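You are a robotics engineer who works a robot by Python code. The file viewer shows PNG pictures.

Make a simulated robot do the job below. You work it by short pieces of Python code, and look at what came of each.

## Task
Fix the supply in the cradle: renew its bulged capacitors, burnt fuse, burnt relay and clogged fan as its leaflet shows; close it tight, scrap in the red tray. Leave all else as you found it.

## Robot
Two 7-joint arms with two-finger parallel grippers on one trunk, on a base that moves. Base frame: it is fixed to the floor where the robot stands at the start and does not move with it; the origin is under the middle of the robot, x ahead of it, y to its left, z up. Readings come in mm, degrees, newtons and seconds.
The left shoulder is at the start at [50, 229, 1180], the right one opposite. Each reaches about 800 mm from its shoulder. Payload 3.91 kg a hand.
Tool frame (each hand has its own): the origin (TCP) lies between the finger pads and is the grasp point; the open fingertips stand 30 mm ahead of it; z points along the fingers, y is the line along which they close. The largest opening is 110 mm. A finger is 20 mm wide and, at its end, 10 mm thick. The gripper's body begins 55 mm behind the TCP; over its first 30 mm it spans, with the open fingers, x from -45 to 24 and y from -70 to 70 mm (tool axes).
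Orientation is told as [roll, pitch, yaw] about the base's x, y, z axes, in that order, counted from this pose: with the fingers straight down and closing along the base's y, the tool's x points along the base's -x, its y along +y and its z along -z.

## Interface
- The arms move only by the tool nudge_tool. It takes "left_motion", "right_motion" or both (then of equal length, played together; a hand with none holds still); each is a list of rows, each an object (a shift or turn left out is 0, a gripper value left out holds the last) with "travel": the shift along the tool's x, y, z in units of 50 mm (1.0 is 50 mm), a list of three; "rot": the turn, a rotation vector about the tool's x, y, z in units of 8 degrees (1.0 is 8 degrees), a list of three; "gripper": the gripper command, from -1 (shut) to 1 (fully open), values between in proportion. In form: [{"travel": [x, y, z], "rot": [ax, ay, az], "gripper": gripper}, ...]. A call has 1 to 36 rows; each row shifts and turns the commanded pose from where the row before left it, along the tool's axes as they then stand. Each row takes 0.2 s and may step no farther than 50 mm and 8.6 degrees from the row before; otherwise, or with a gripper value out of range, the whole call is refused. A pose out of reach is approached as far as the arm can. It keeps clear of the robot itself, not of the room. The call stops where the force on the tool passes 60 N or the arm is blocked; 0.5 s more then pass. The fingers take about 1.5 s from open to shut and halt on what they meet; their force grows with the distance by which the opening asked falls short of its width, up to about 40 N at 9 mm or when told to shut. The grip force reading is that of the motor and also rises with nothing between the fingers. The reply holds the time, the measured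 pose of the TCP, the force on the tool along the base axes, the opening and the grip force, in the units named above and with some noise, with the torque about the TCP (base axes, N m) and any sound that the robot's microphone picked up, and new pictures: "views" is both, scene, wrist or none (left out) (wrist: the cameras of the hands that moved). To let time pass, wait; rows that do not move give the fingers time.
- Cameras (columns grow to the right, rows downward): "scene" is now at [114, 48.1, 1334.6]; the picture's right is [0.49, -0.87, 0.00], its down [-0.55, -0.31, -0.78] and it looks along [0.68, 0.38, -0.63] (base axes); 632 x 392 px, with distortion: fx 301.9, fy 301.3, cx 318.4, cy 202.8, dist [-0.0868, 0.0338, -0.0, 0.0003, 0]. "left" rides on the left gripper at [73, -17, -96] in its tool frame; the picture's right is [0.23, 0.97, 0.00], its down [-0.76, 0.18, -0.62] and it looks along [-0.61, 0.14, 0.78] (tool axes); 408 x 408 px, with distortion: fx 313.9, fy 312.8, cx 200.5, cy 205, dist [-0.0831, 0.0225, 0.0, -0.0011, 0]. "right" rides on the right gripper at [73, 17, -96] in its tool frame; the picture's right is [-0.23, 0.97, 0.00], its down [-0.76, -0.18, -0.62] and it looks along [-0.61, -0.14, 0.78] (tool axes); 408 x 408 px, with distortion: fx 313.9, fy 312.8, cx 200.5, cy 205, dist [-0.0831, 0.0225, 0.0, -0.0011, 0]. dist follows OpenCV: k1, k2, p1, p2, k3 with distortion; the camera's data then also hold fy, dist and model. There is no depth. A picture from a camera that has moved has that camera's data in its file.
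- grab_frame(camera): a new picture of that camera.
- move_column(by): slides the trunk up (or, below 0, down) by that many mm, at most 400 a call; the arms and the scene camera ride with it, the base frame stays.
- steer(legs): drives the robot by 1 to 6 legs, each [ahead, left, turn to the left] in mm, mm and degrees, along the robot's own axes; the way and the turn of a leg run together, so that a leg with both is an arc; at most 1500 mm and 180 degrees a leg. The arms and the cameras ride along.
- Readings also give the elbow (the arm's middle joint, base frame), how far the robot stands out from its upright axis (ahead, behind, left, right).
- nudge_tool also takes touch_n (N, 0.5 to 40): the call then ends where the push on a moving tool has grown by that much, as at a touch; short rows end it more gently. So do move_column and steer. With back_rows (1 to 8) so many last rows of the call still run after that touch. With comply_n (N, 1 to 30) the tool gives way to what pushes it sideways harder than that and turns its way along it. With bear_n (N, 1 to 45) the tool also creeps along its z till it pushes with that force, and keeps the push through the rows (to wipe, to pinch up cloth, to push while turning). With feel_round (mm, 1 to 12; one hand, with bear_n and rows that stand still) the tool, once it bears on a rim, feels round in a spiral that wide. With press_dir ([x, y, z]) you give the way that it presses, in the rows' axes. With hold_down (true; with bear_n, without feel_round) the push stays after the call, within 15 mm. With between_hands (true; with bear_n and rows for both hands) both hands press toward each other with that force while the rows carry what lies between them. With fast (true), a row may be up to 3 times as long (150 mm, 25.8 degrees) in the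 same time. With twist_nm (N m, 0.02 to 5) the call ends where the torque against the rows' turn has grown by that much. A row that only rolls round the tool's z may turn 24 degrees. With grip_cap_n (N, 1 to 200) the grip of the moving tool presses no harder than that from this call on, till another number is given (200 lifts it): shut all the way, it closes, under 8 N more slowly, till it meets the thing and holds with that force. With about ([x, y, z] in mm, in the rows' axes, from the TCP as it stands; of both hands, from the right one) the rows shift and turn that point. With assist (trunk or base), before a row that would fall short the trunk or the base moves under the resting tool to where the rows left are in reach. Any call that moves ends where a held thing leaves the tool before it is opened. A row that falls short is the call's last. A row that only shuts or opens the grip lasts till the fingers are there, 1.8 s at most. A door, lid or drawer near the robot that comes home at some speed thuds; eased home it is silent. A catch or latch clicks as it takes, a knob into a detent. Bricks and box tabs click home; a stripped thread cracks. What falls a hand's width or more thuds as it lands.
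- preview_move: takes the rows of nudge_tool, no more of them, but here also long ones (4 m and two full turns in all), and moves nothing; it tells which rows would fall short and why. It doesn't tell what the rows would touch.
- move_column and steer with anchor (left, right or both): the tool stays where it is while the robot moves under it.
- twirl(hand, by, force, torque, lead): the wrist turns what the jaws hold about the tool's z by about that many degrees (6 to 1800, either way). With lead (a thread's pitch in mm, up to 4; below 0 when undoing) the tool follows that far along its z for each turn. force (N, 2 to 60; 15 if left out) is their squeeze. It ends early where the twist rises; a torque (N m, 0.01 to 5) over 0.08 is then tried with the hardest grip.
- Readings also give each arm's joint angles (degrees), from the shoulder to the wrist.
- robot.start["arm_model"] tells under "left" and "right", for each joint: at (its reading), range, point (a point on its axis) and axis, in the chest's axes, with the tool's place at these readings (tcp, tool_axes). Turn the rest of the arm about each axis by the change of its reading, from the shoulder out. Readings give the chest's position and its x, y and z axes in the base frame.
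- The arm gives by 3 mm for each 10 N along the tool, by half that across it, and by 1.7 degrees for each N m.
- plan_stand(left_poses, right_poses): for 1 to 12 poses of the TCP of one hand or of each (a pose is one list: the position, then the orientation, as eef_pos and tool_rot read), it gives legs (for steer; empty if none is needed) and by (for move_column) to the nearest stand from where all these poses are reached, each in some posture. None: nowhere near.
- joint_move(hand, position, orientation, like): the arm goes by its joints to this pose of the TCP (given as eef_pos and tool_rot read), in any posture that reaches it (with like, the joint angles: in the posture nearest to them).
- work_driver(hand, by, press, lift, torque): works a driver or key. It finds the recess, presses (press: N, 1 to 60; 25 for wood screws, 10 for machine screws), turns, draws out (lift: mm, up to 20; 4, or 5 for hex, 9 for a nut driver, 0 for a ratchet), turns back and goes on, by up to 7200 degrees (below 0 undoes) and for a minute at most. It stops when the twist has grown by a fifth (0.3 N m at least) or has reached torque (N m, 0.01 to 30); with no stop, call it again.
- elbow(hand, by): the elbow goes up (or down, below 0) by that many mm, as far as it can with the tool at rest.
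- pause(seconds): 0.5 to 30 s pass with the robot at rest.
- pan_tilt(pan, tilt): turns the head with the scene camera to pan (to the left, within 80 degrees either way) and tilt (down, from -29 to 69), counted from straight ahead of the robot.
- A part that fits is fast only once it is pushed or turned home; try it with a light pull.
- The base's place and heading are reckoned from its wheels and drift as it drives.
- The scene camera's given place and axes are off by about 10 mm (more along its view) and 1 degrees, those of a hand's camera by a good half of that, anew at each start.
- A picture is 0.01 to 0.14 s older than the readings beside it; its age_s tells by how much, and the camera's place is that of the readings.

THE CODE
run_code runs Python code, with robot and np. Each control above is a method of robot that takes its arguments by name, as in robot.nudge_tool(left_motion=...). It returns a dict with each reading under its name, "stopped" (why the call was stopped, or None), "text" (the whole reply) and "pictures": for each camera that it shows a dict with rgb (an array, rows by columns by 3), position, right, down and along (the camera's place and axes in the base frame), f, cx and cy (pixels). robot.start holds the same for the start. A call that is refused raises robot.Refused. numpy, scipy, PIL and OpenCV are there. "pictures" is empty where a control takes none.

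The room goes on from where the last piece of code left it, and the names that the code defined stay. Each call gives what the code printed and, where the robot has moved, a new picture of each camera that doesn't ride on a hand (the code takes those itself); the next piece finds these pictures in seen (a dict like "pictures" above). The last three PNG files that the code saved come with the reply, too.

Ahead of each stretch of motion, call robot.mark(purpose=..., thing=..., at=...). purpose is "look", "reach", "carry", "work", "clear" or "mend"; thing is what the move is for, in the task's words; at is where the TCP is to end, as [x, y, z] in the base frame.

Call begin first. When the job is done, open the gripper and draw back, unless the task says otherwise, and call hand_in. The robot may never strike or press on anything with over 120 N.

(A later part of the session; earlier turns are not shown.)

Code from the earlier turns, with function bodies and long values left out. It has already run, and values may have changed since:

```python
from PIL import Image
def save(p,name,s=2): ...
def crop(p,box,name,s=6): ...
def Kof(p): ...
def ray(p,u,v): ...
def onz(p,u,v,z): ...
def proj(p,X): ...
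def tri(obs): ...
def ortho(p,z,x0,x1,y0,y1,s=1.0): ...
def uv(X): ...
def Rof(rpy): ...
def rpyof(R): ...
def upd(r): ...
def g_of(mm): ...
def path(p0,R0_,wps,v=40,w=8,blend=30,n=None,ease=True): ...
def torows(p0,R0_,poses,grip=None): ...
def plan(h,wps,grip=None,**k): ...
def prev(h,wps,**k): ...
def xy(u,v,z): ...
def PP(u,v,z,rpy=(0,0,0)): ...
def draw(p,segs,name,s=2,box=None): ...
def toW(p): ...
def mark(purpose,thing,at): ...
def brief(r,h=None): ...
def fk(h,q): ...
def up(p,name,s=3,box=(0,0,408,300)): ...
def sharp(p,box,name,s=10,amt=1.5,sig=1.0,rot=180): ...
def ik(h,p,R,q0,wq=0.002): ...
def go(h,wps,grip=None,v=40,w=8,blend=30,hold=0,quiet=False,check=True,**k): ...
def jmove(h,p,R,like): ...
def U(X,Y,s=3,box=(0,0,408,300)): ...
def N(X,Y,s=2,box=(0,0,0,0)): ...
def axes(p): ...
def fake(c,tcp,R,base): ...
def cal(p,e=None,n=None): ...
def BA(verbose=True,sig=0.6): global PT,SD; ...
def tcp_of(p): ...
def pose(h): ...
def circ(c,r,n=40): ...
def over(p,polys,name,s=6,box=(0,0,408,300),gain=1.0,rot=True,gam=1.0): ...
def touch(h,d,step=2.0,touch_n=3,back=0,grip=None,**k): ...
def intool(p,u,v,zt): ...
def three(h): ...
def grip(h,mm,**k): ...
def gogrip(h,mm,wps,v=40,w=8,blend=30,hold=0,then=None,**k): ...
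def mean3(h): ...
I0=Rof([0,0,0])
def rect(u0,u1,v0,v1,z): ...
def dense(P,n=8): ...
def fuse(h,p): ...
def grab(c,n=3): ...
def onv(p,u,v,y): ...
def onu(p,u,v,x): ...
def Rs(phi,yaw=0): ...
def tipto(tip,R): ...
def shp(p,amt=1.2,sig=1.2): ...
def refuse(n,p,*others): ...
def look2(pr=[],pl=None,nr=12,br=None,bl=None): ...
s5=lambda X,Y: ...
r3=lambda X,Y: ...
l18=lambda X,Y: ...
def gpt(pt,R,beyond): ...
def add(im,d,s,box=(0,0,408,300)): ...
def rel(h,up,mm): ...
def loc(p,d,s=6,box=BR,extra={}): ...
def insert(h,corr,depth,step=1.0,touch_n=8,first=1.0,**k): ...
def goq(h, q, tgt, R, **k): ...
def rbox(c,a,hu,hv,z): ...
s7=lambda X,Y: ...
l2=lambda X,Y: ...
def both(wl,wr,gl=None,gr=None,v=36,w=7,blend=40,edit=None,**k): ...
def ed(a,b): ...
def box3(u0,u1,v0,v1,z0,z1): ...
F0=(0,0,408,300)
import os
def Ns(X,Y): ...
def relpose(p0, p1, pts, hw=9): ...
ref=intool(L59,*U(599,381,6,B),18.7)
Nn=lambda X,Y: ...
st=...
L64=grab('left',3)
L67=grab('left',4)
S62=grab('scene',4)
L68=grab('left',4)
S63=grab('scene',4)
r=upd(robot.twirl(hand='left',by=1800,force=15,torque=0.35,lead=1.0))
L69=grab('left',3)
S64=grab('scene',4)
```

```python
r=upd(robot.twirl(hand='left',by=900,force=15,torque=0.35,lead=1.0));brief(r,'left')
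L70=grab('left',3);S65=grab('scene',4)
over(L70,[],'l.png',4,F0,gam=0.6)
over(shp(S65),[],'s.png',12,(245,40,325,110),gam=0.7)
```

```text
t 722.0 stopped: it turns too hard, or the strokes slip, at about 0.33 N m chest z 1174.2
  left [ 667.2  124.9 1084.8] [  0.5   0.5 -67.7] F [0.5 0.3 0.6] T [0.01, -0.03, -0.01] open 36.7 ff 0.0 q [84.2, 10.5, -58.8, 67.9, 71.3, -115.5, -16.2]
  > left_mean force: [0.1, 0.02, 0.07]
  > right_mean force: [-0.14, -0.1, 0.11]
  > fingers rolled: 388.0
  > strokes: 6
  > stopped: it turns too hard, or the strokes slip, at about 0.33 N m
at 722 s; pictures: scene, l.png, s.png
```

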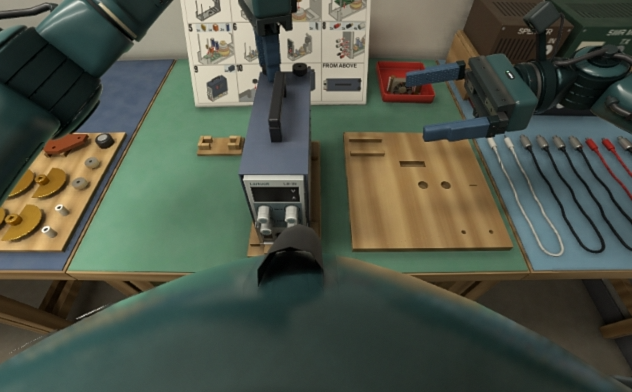

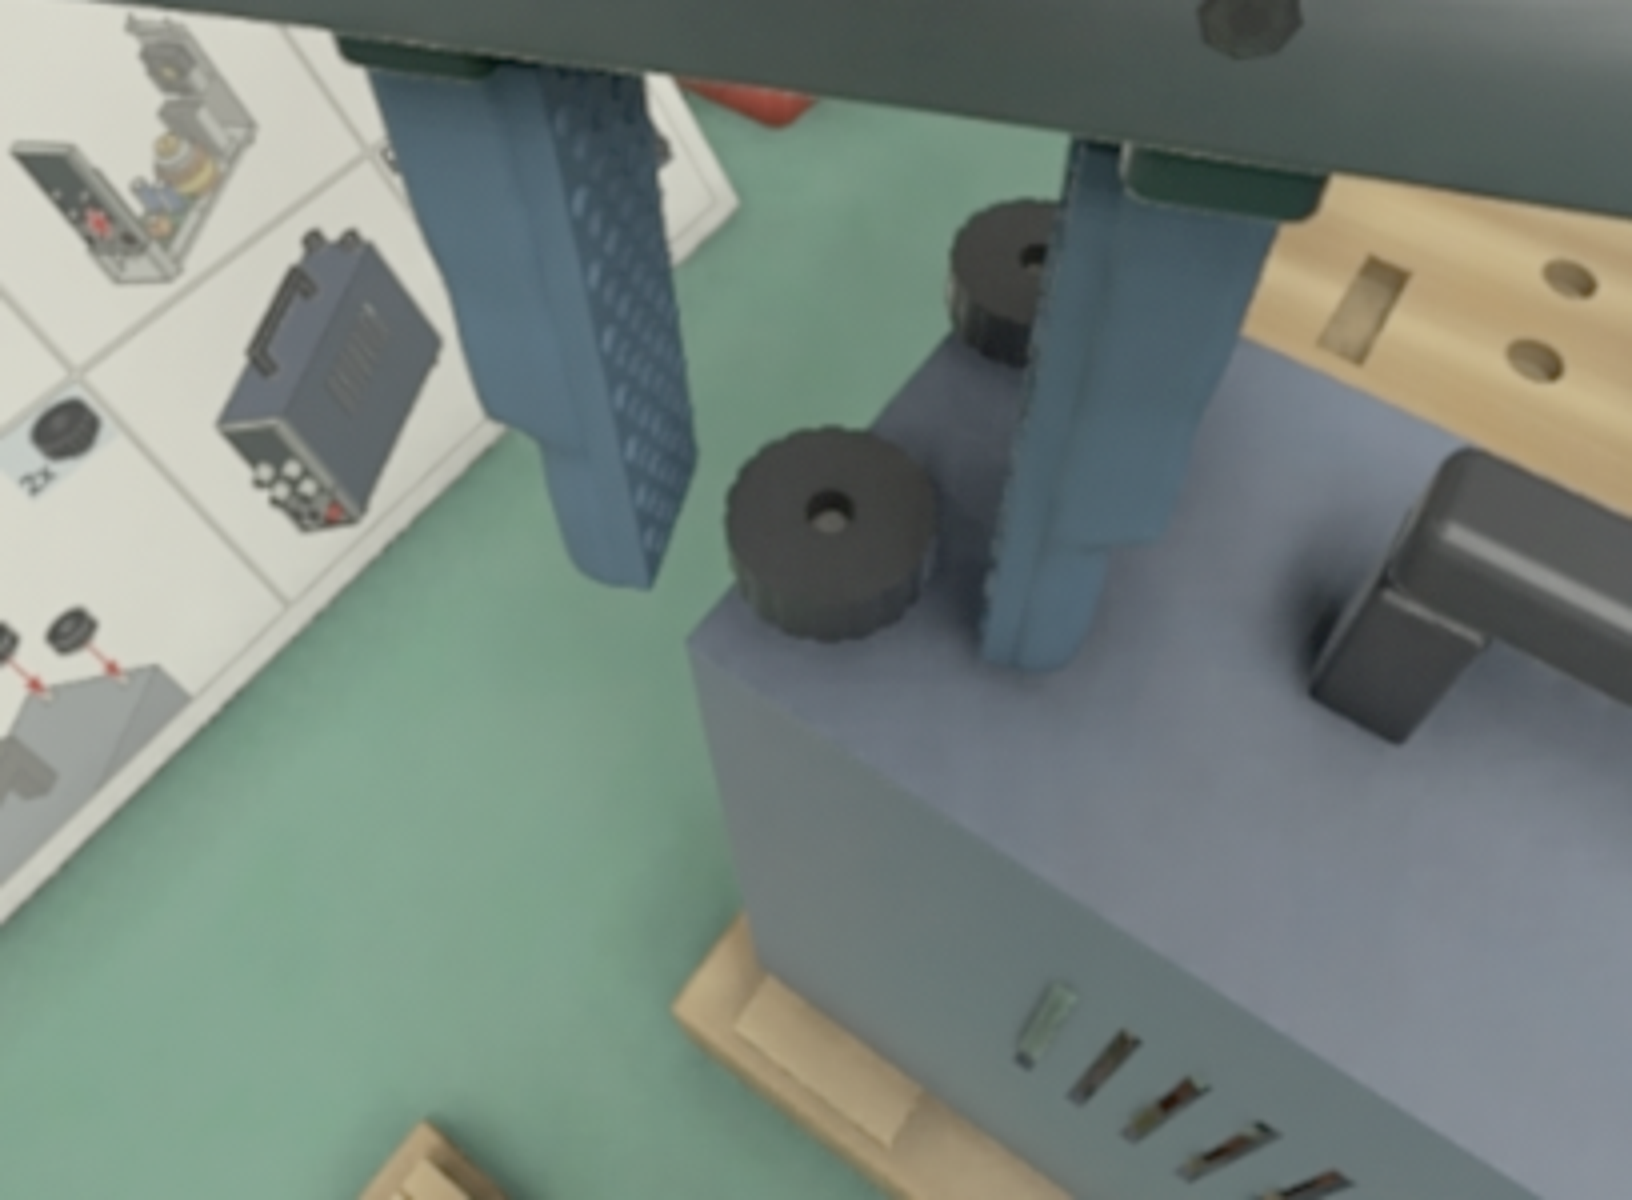

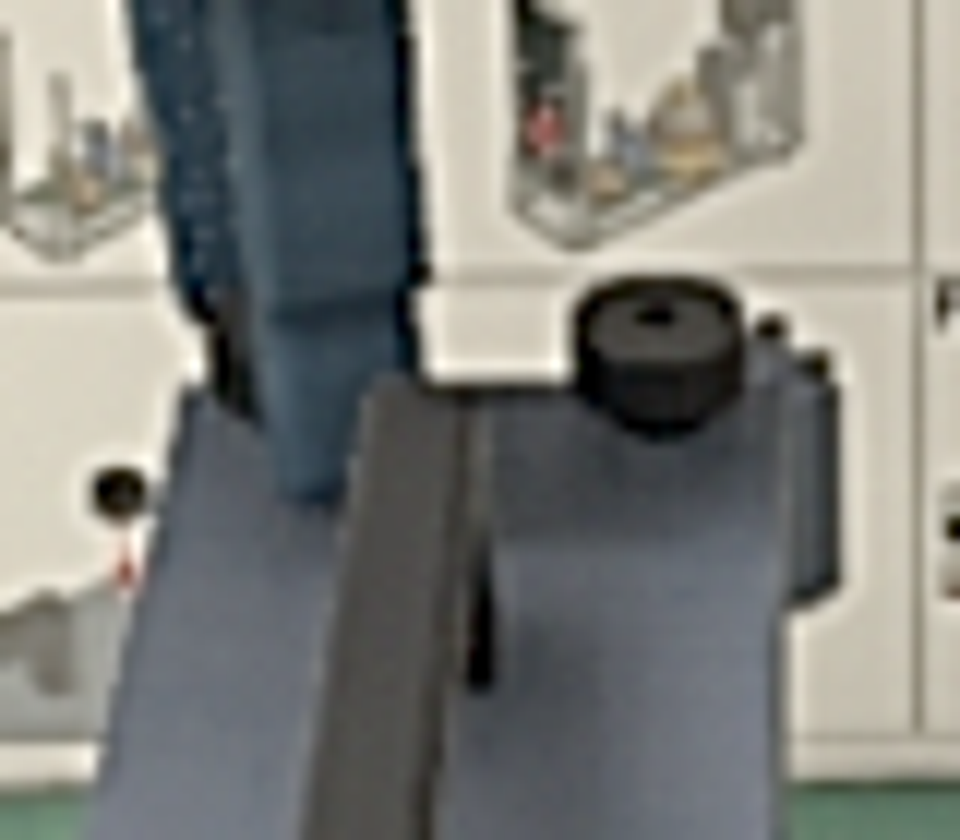

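```python
p,R=pose('left')
end=np.array([590,300,1165.])
mark('clear','supply',end)
wp=[(np.array([p[0],p[1],1130.]),R),(end,Rof([0,0,-60]))]
rows=plan('left',wp,v=35,blend=20)
for i,x in enumerate(rows):
    if i>=2: x['gripper']=1.0
rows+= [{'travel':[0,0,0]}]
print(robot.preview_move(left_motion=rows)['text'])
r=upd(robot.nudge_tool(left_motion=rows));brief(r)
L71=grab('left',3);S66=grab('scene',5);R54=grab('right',3)
over(L71,[],'l.png',4,F0,gam=0.7)
over(R54,[],'r.png',3,(0,0,408,408),gam=0.7)
over(shp(S66),[],'s.png',4,(170,20,530,290),gam=0.8)
```

```text
every row is in reach
t 724.2 stopped: None chest z 1180.8
  left [ 589.8  300.2 1164.9] [ -0.2   0.  -60.2] F [-0.2  0.3 -0.8] T [0.0, 0.01, 0.01] open 110.0 ff 0.0 q [110.9, 46.9, -87.3, 92.3, 105.7, -107.1, -12.1]
  right [ 564.6 -109.4 1074.8] [ -0.9  78.  -91.2] F [ 0.2 -0.4  0.1] T [-0.03, -0.03, 0.01] open 109.6 ff 0.0 q [59.5, 65.6, -63.7, 102.1, -27.0, 57.3, -81.1]
  > left joints allow a turn about the tool's z of: [160.0, -190.0]
at 724 s; pictures: scene, l.png, r.png, s.png
```

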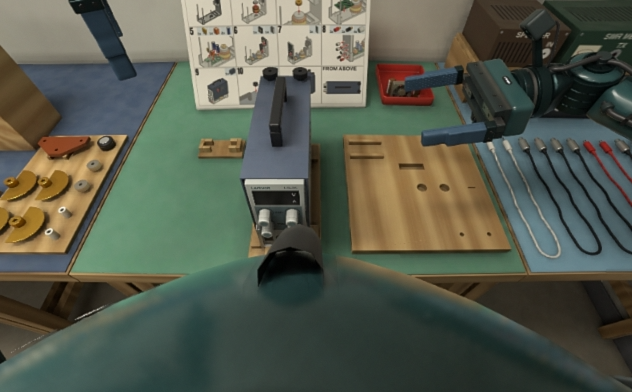

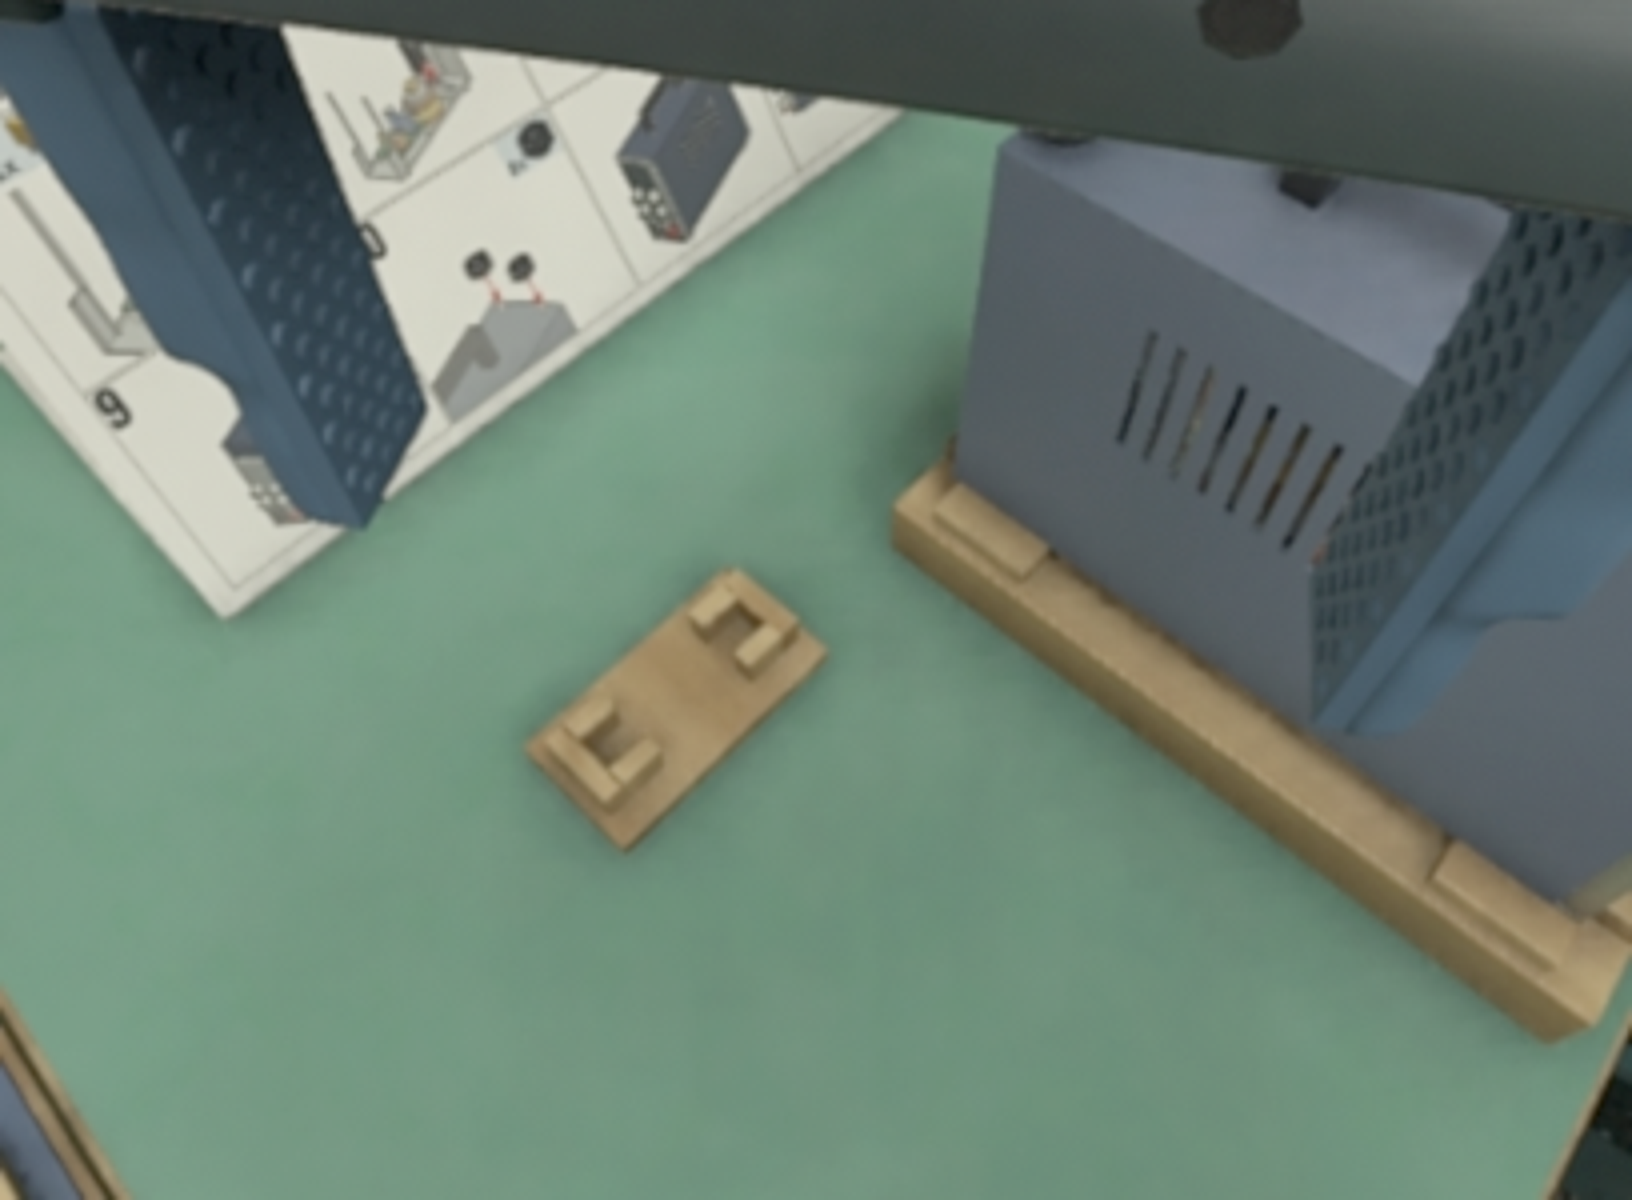

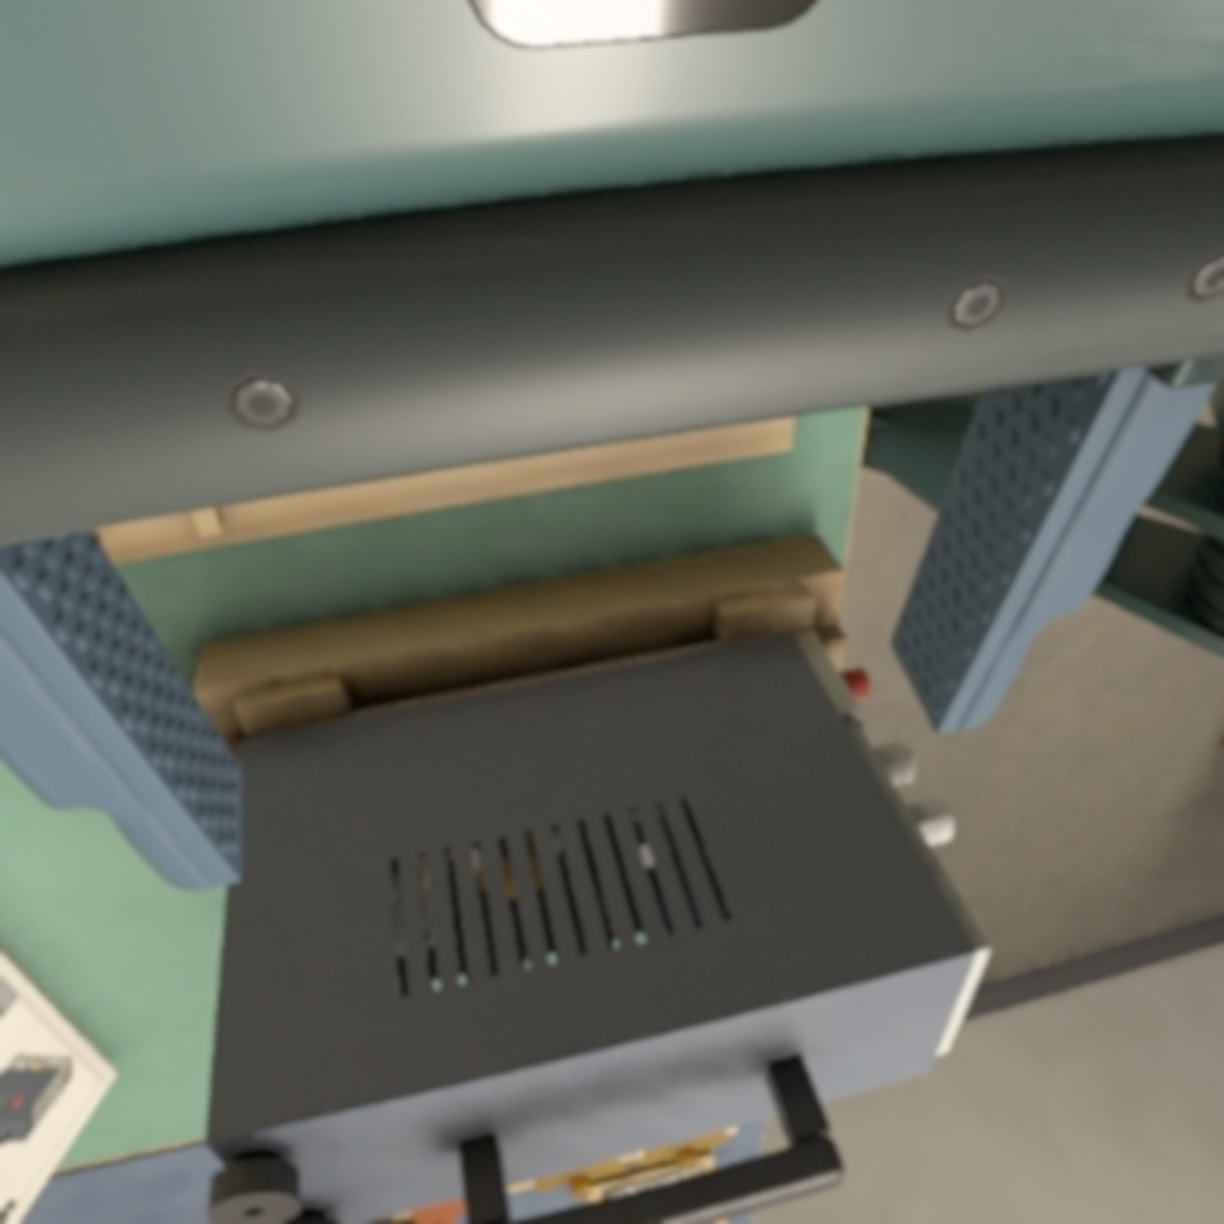

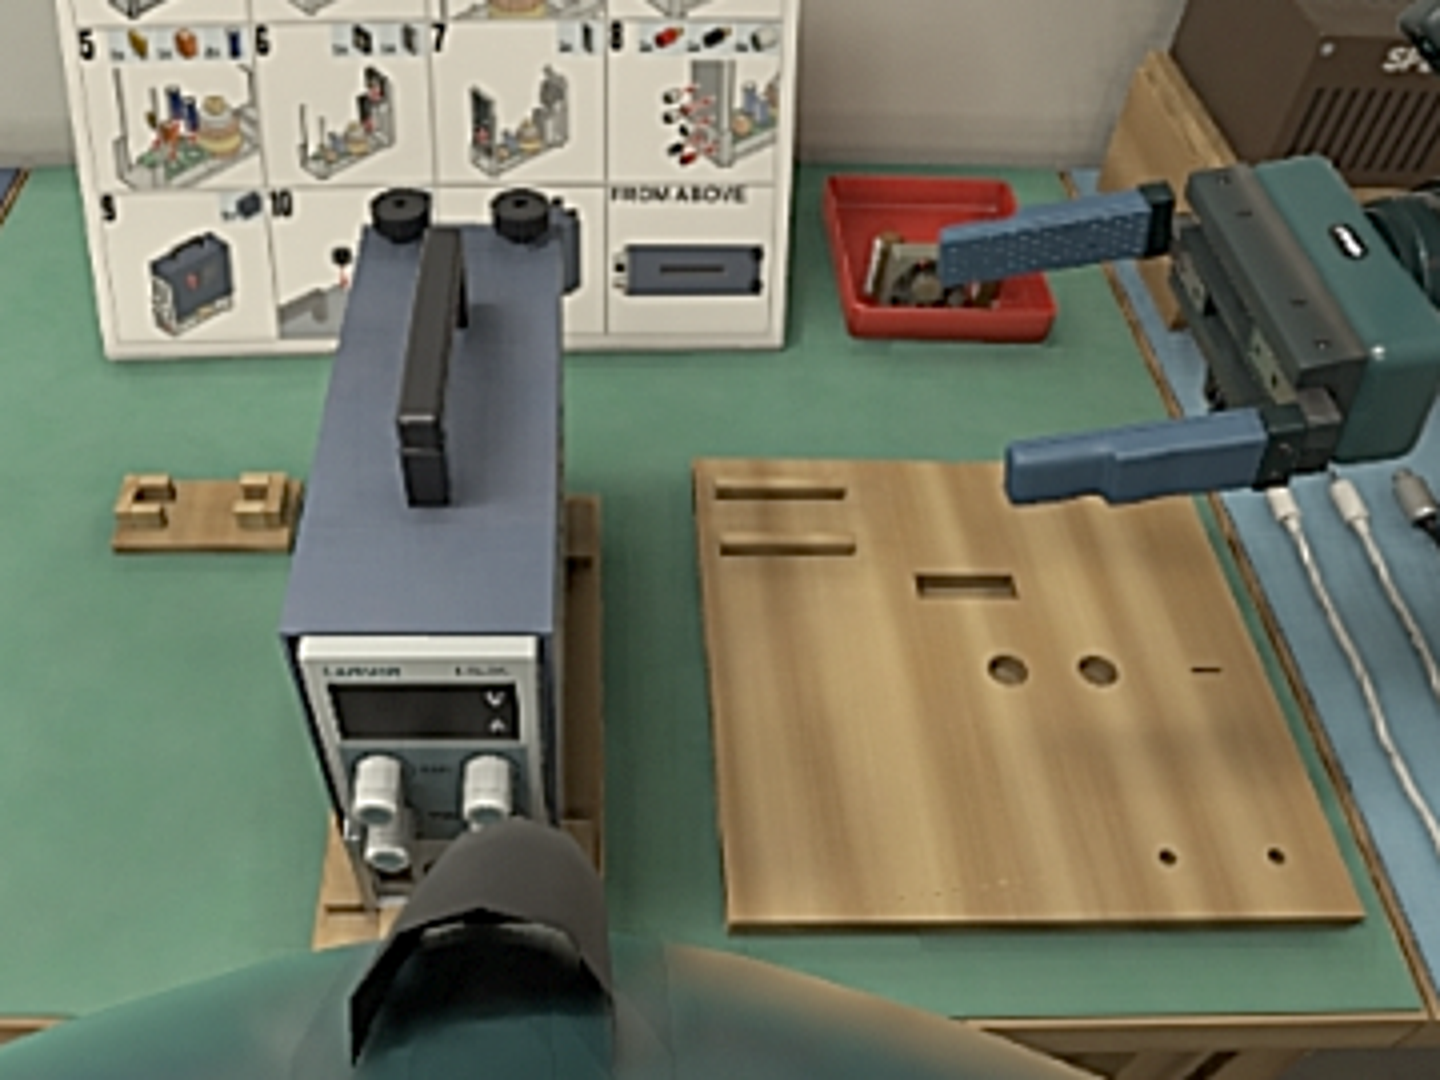

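```python
for k in ['S0','S1','S2','S3']:
    if k in globals(): print(k,globals()[k]['position'],globals()[k]['along'])
print(S66['position'],S66['along'])
ref_=[globals()[k] for k in ['S3','S2','S1'] if k in globals() and abs(globals()[k]['along'][1]-S66['along'][1])<0.02 and abs(globals()[k]['along'][2]-S66['along'][2])<0.02][-1]
ref_=dict(ref_);ref_['cam']='scene'
pts=[[PT['nutL']],[PT['nutR']],[PT['covFL']],[PT['covFR']]]
over(shp(ref_),pts,'a.png',6,(215,40,345,260),gam=0.7);over(shp(S66),pts,'b.png',6,(215,40,345,260),gam=0.7)
a=Image.open('a.png');b=Image.open('b.png');c=Image.new('RGB',(a.width*2,a.height));c.paste(a,(0,0));c.paste(b,(a.width,0));c.save('s.png')
c=Image.fromarray(np.vstack([ref_['rgb'][:290],S66['rgb'][:290]]).astype(np.uint8));c.resize((c.width*2,c.height*2),Image.BICUBIC).save('t.png')
os.remove('a.png');os.remove('b.png')
over(shp(L64),[],'l.png',10,(325,225,408,290),gam=0.7)
```

```text
S0 [ 123.3    9.9 1334.6] [ 0.8  0.2 -0.6]
S1 [ 123.3   10.2 1334.4] [ 0.8  0.2 -0.6]
S2 [ 105.6  -34.8 1310.7] [ 0.6 -0.2 -0.8]
S3 [ 235.5   58.9 1310.6] [ 0.6  0.  -0.8]
[ 235.7   58.6 1312. ] [ 0.6  0.  -0.8]
at 724 s; pictures: s.png, t.png, l.png
```

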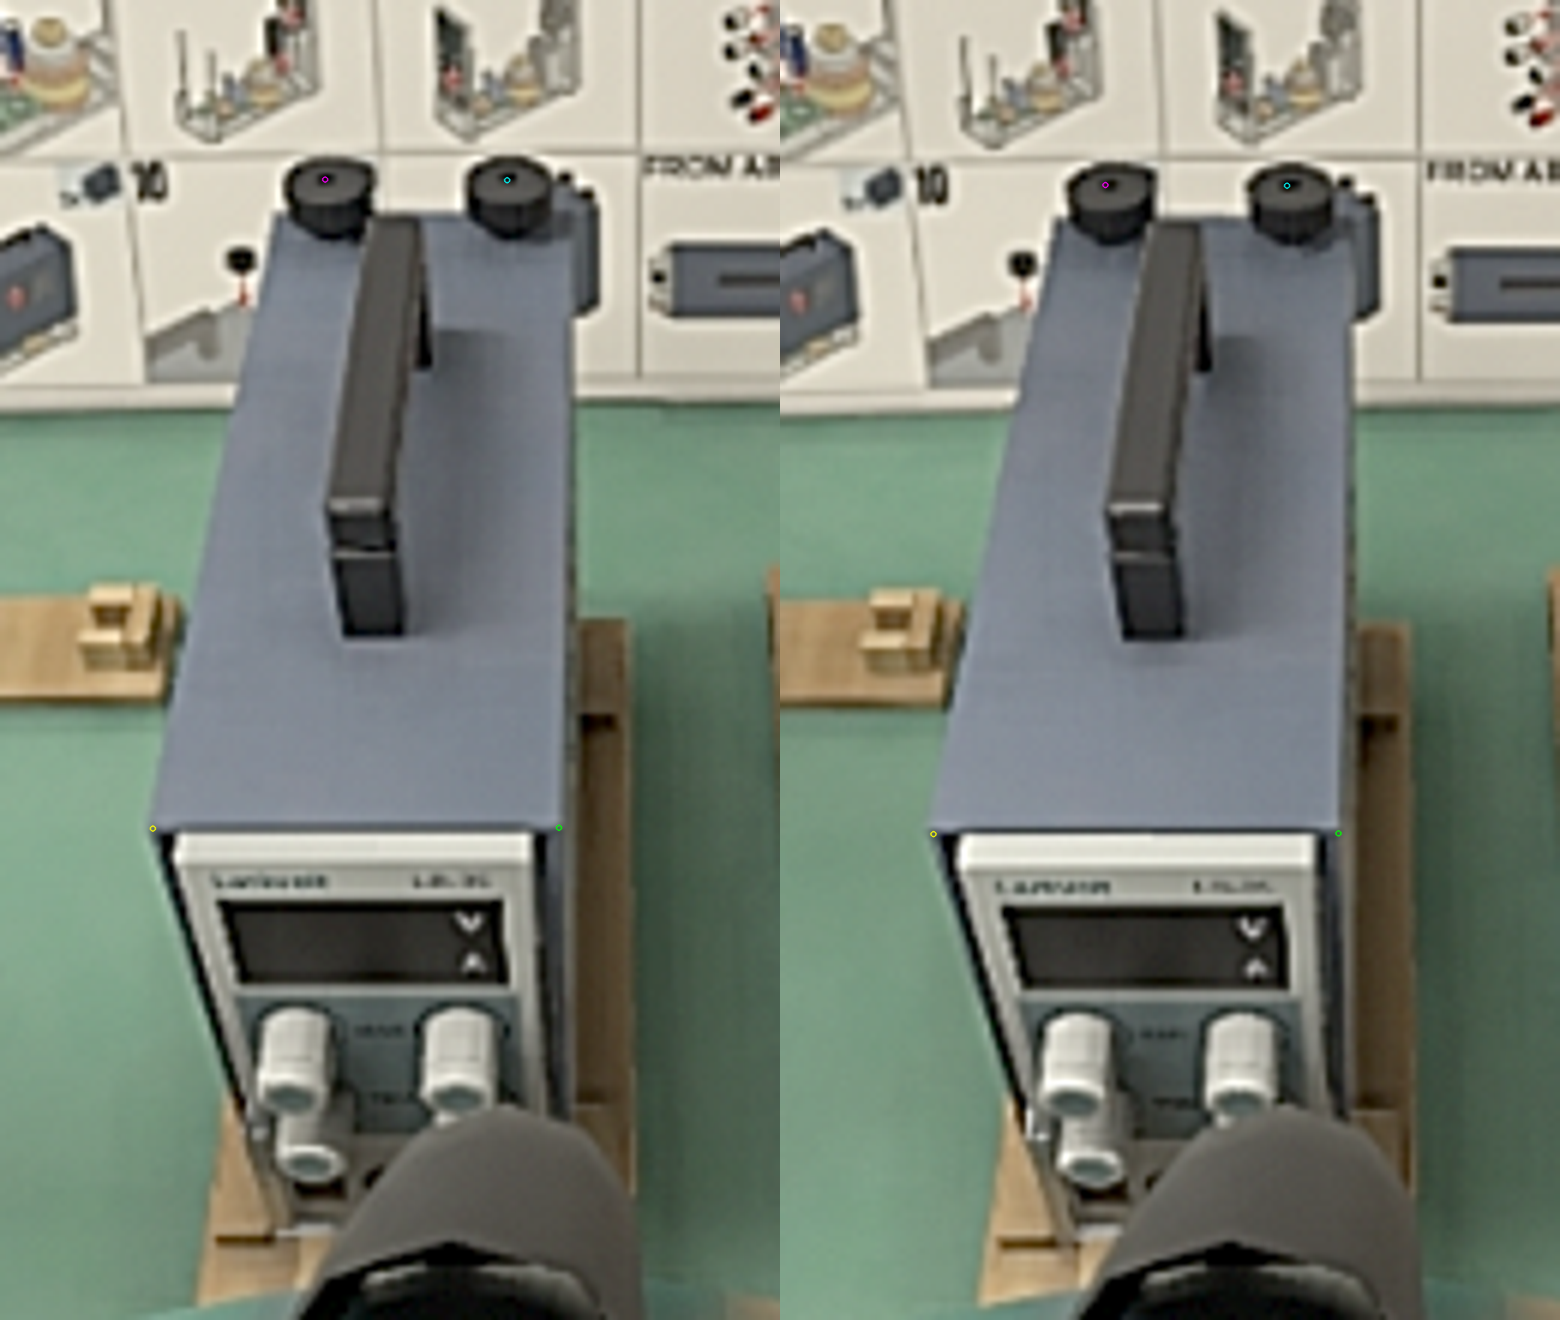

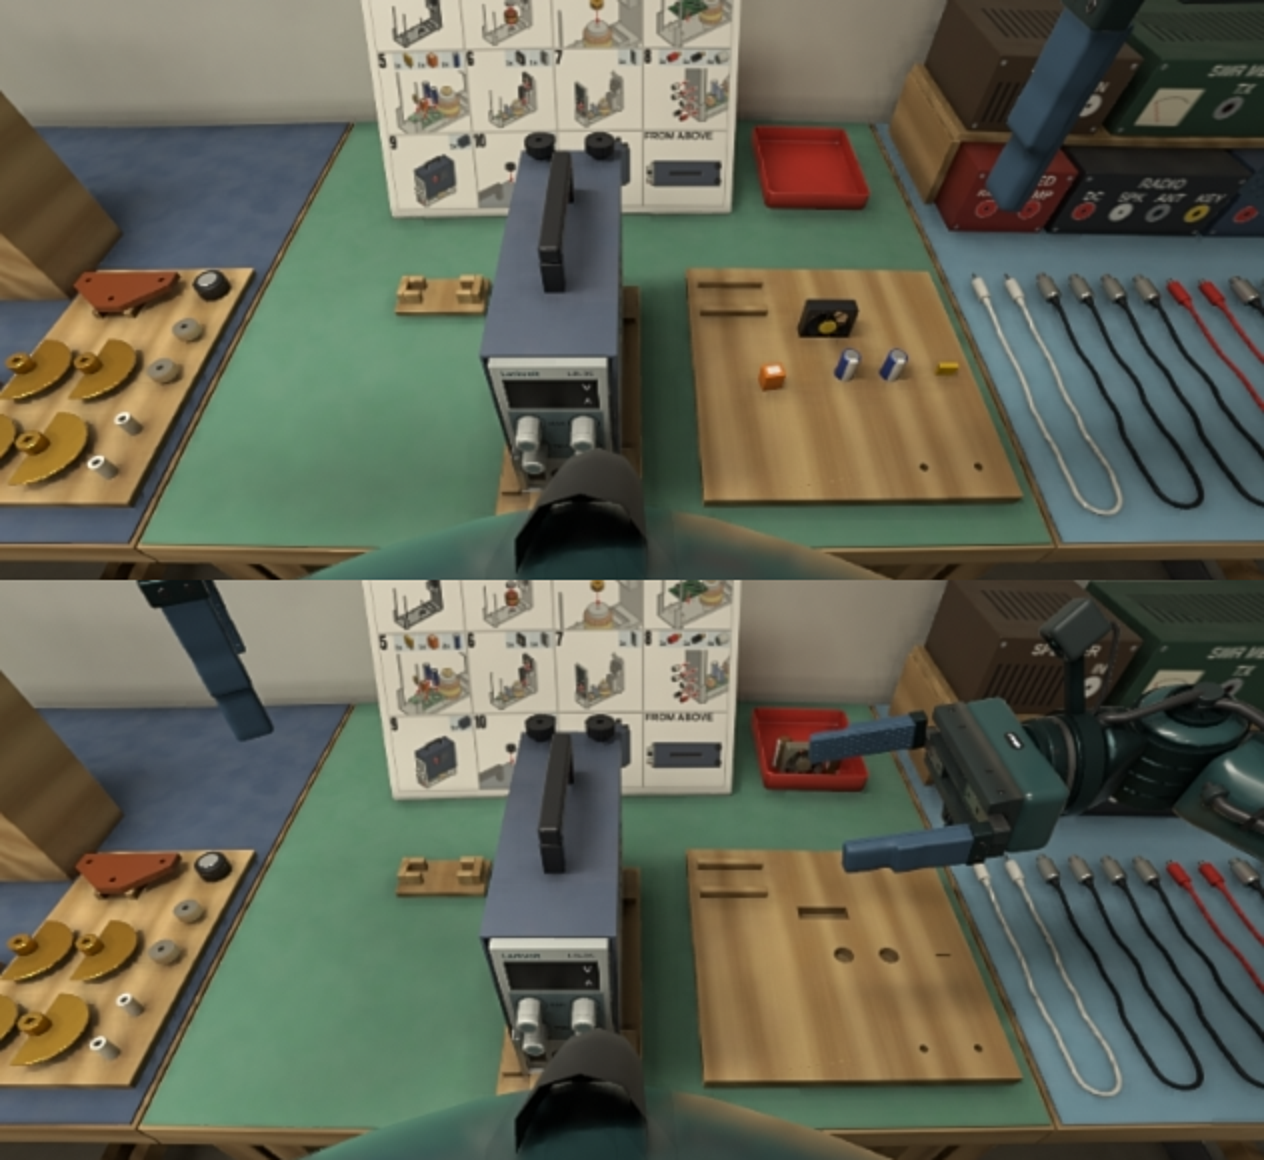

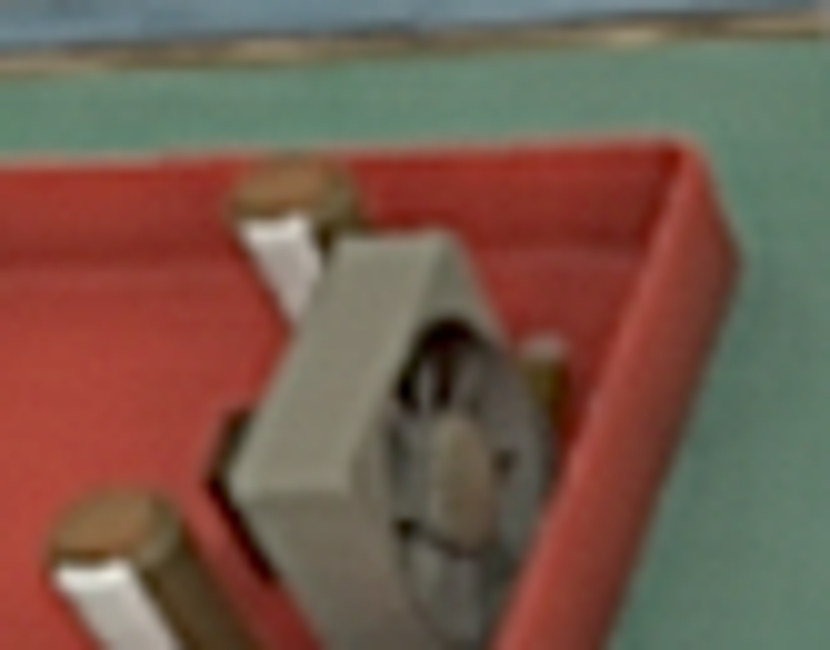

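Request:
hand_in()

```text
Handed in.
```

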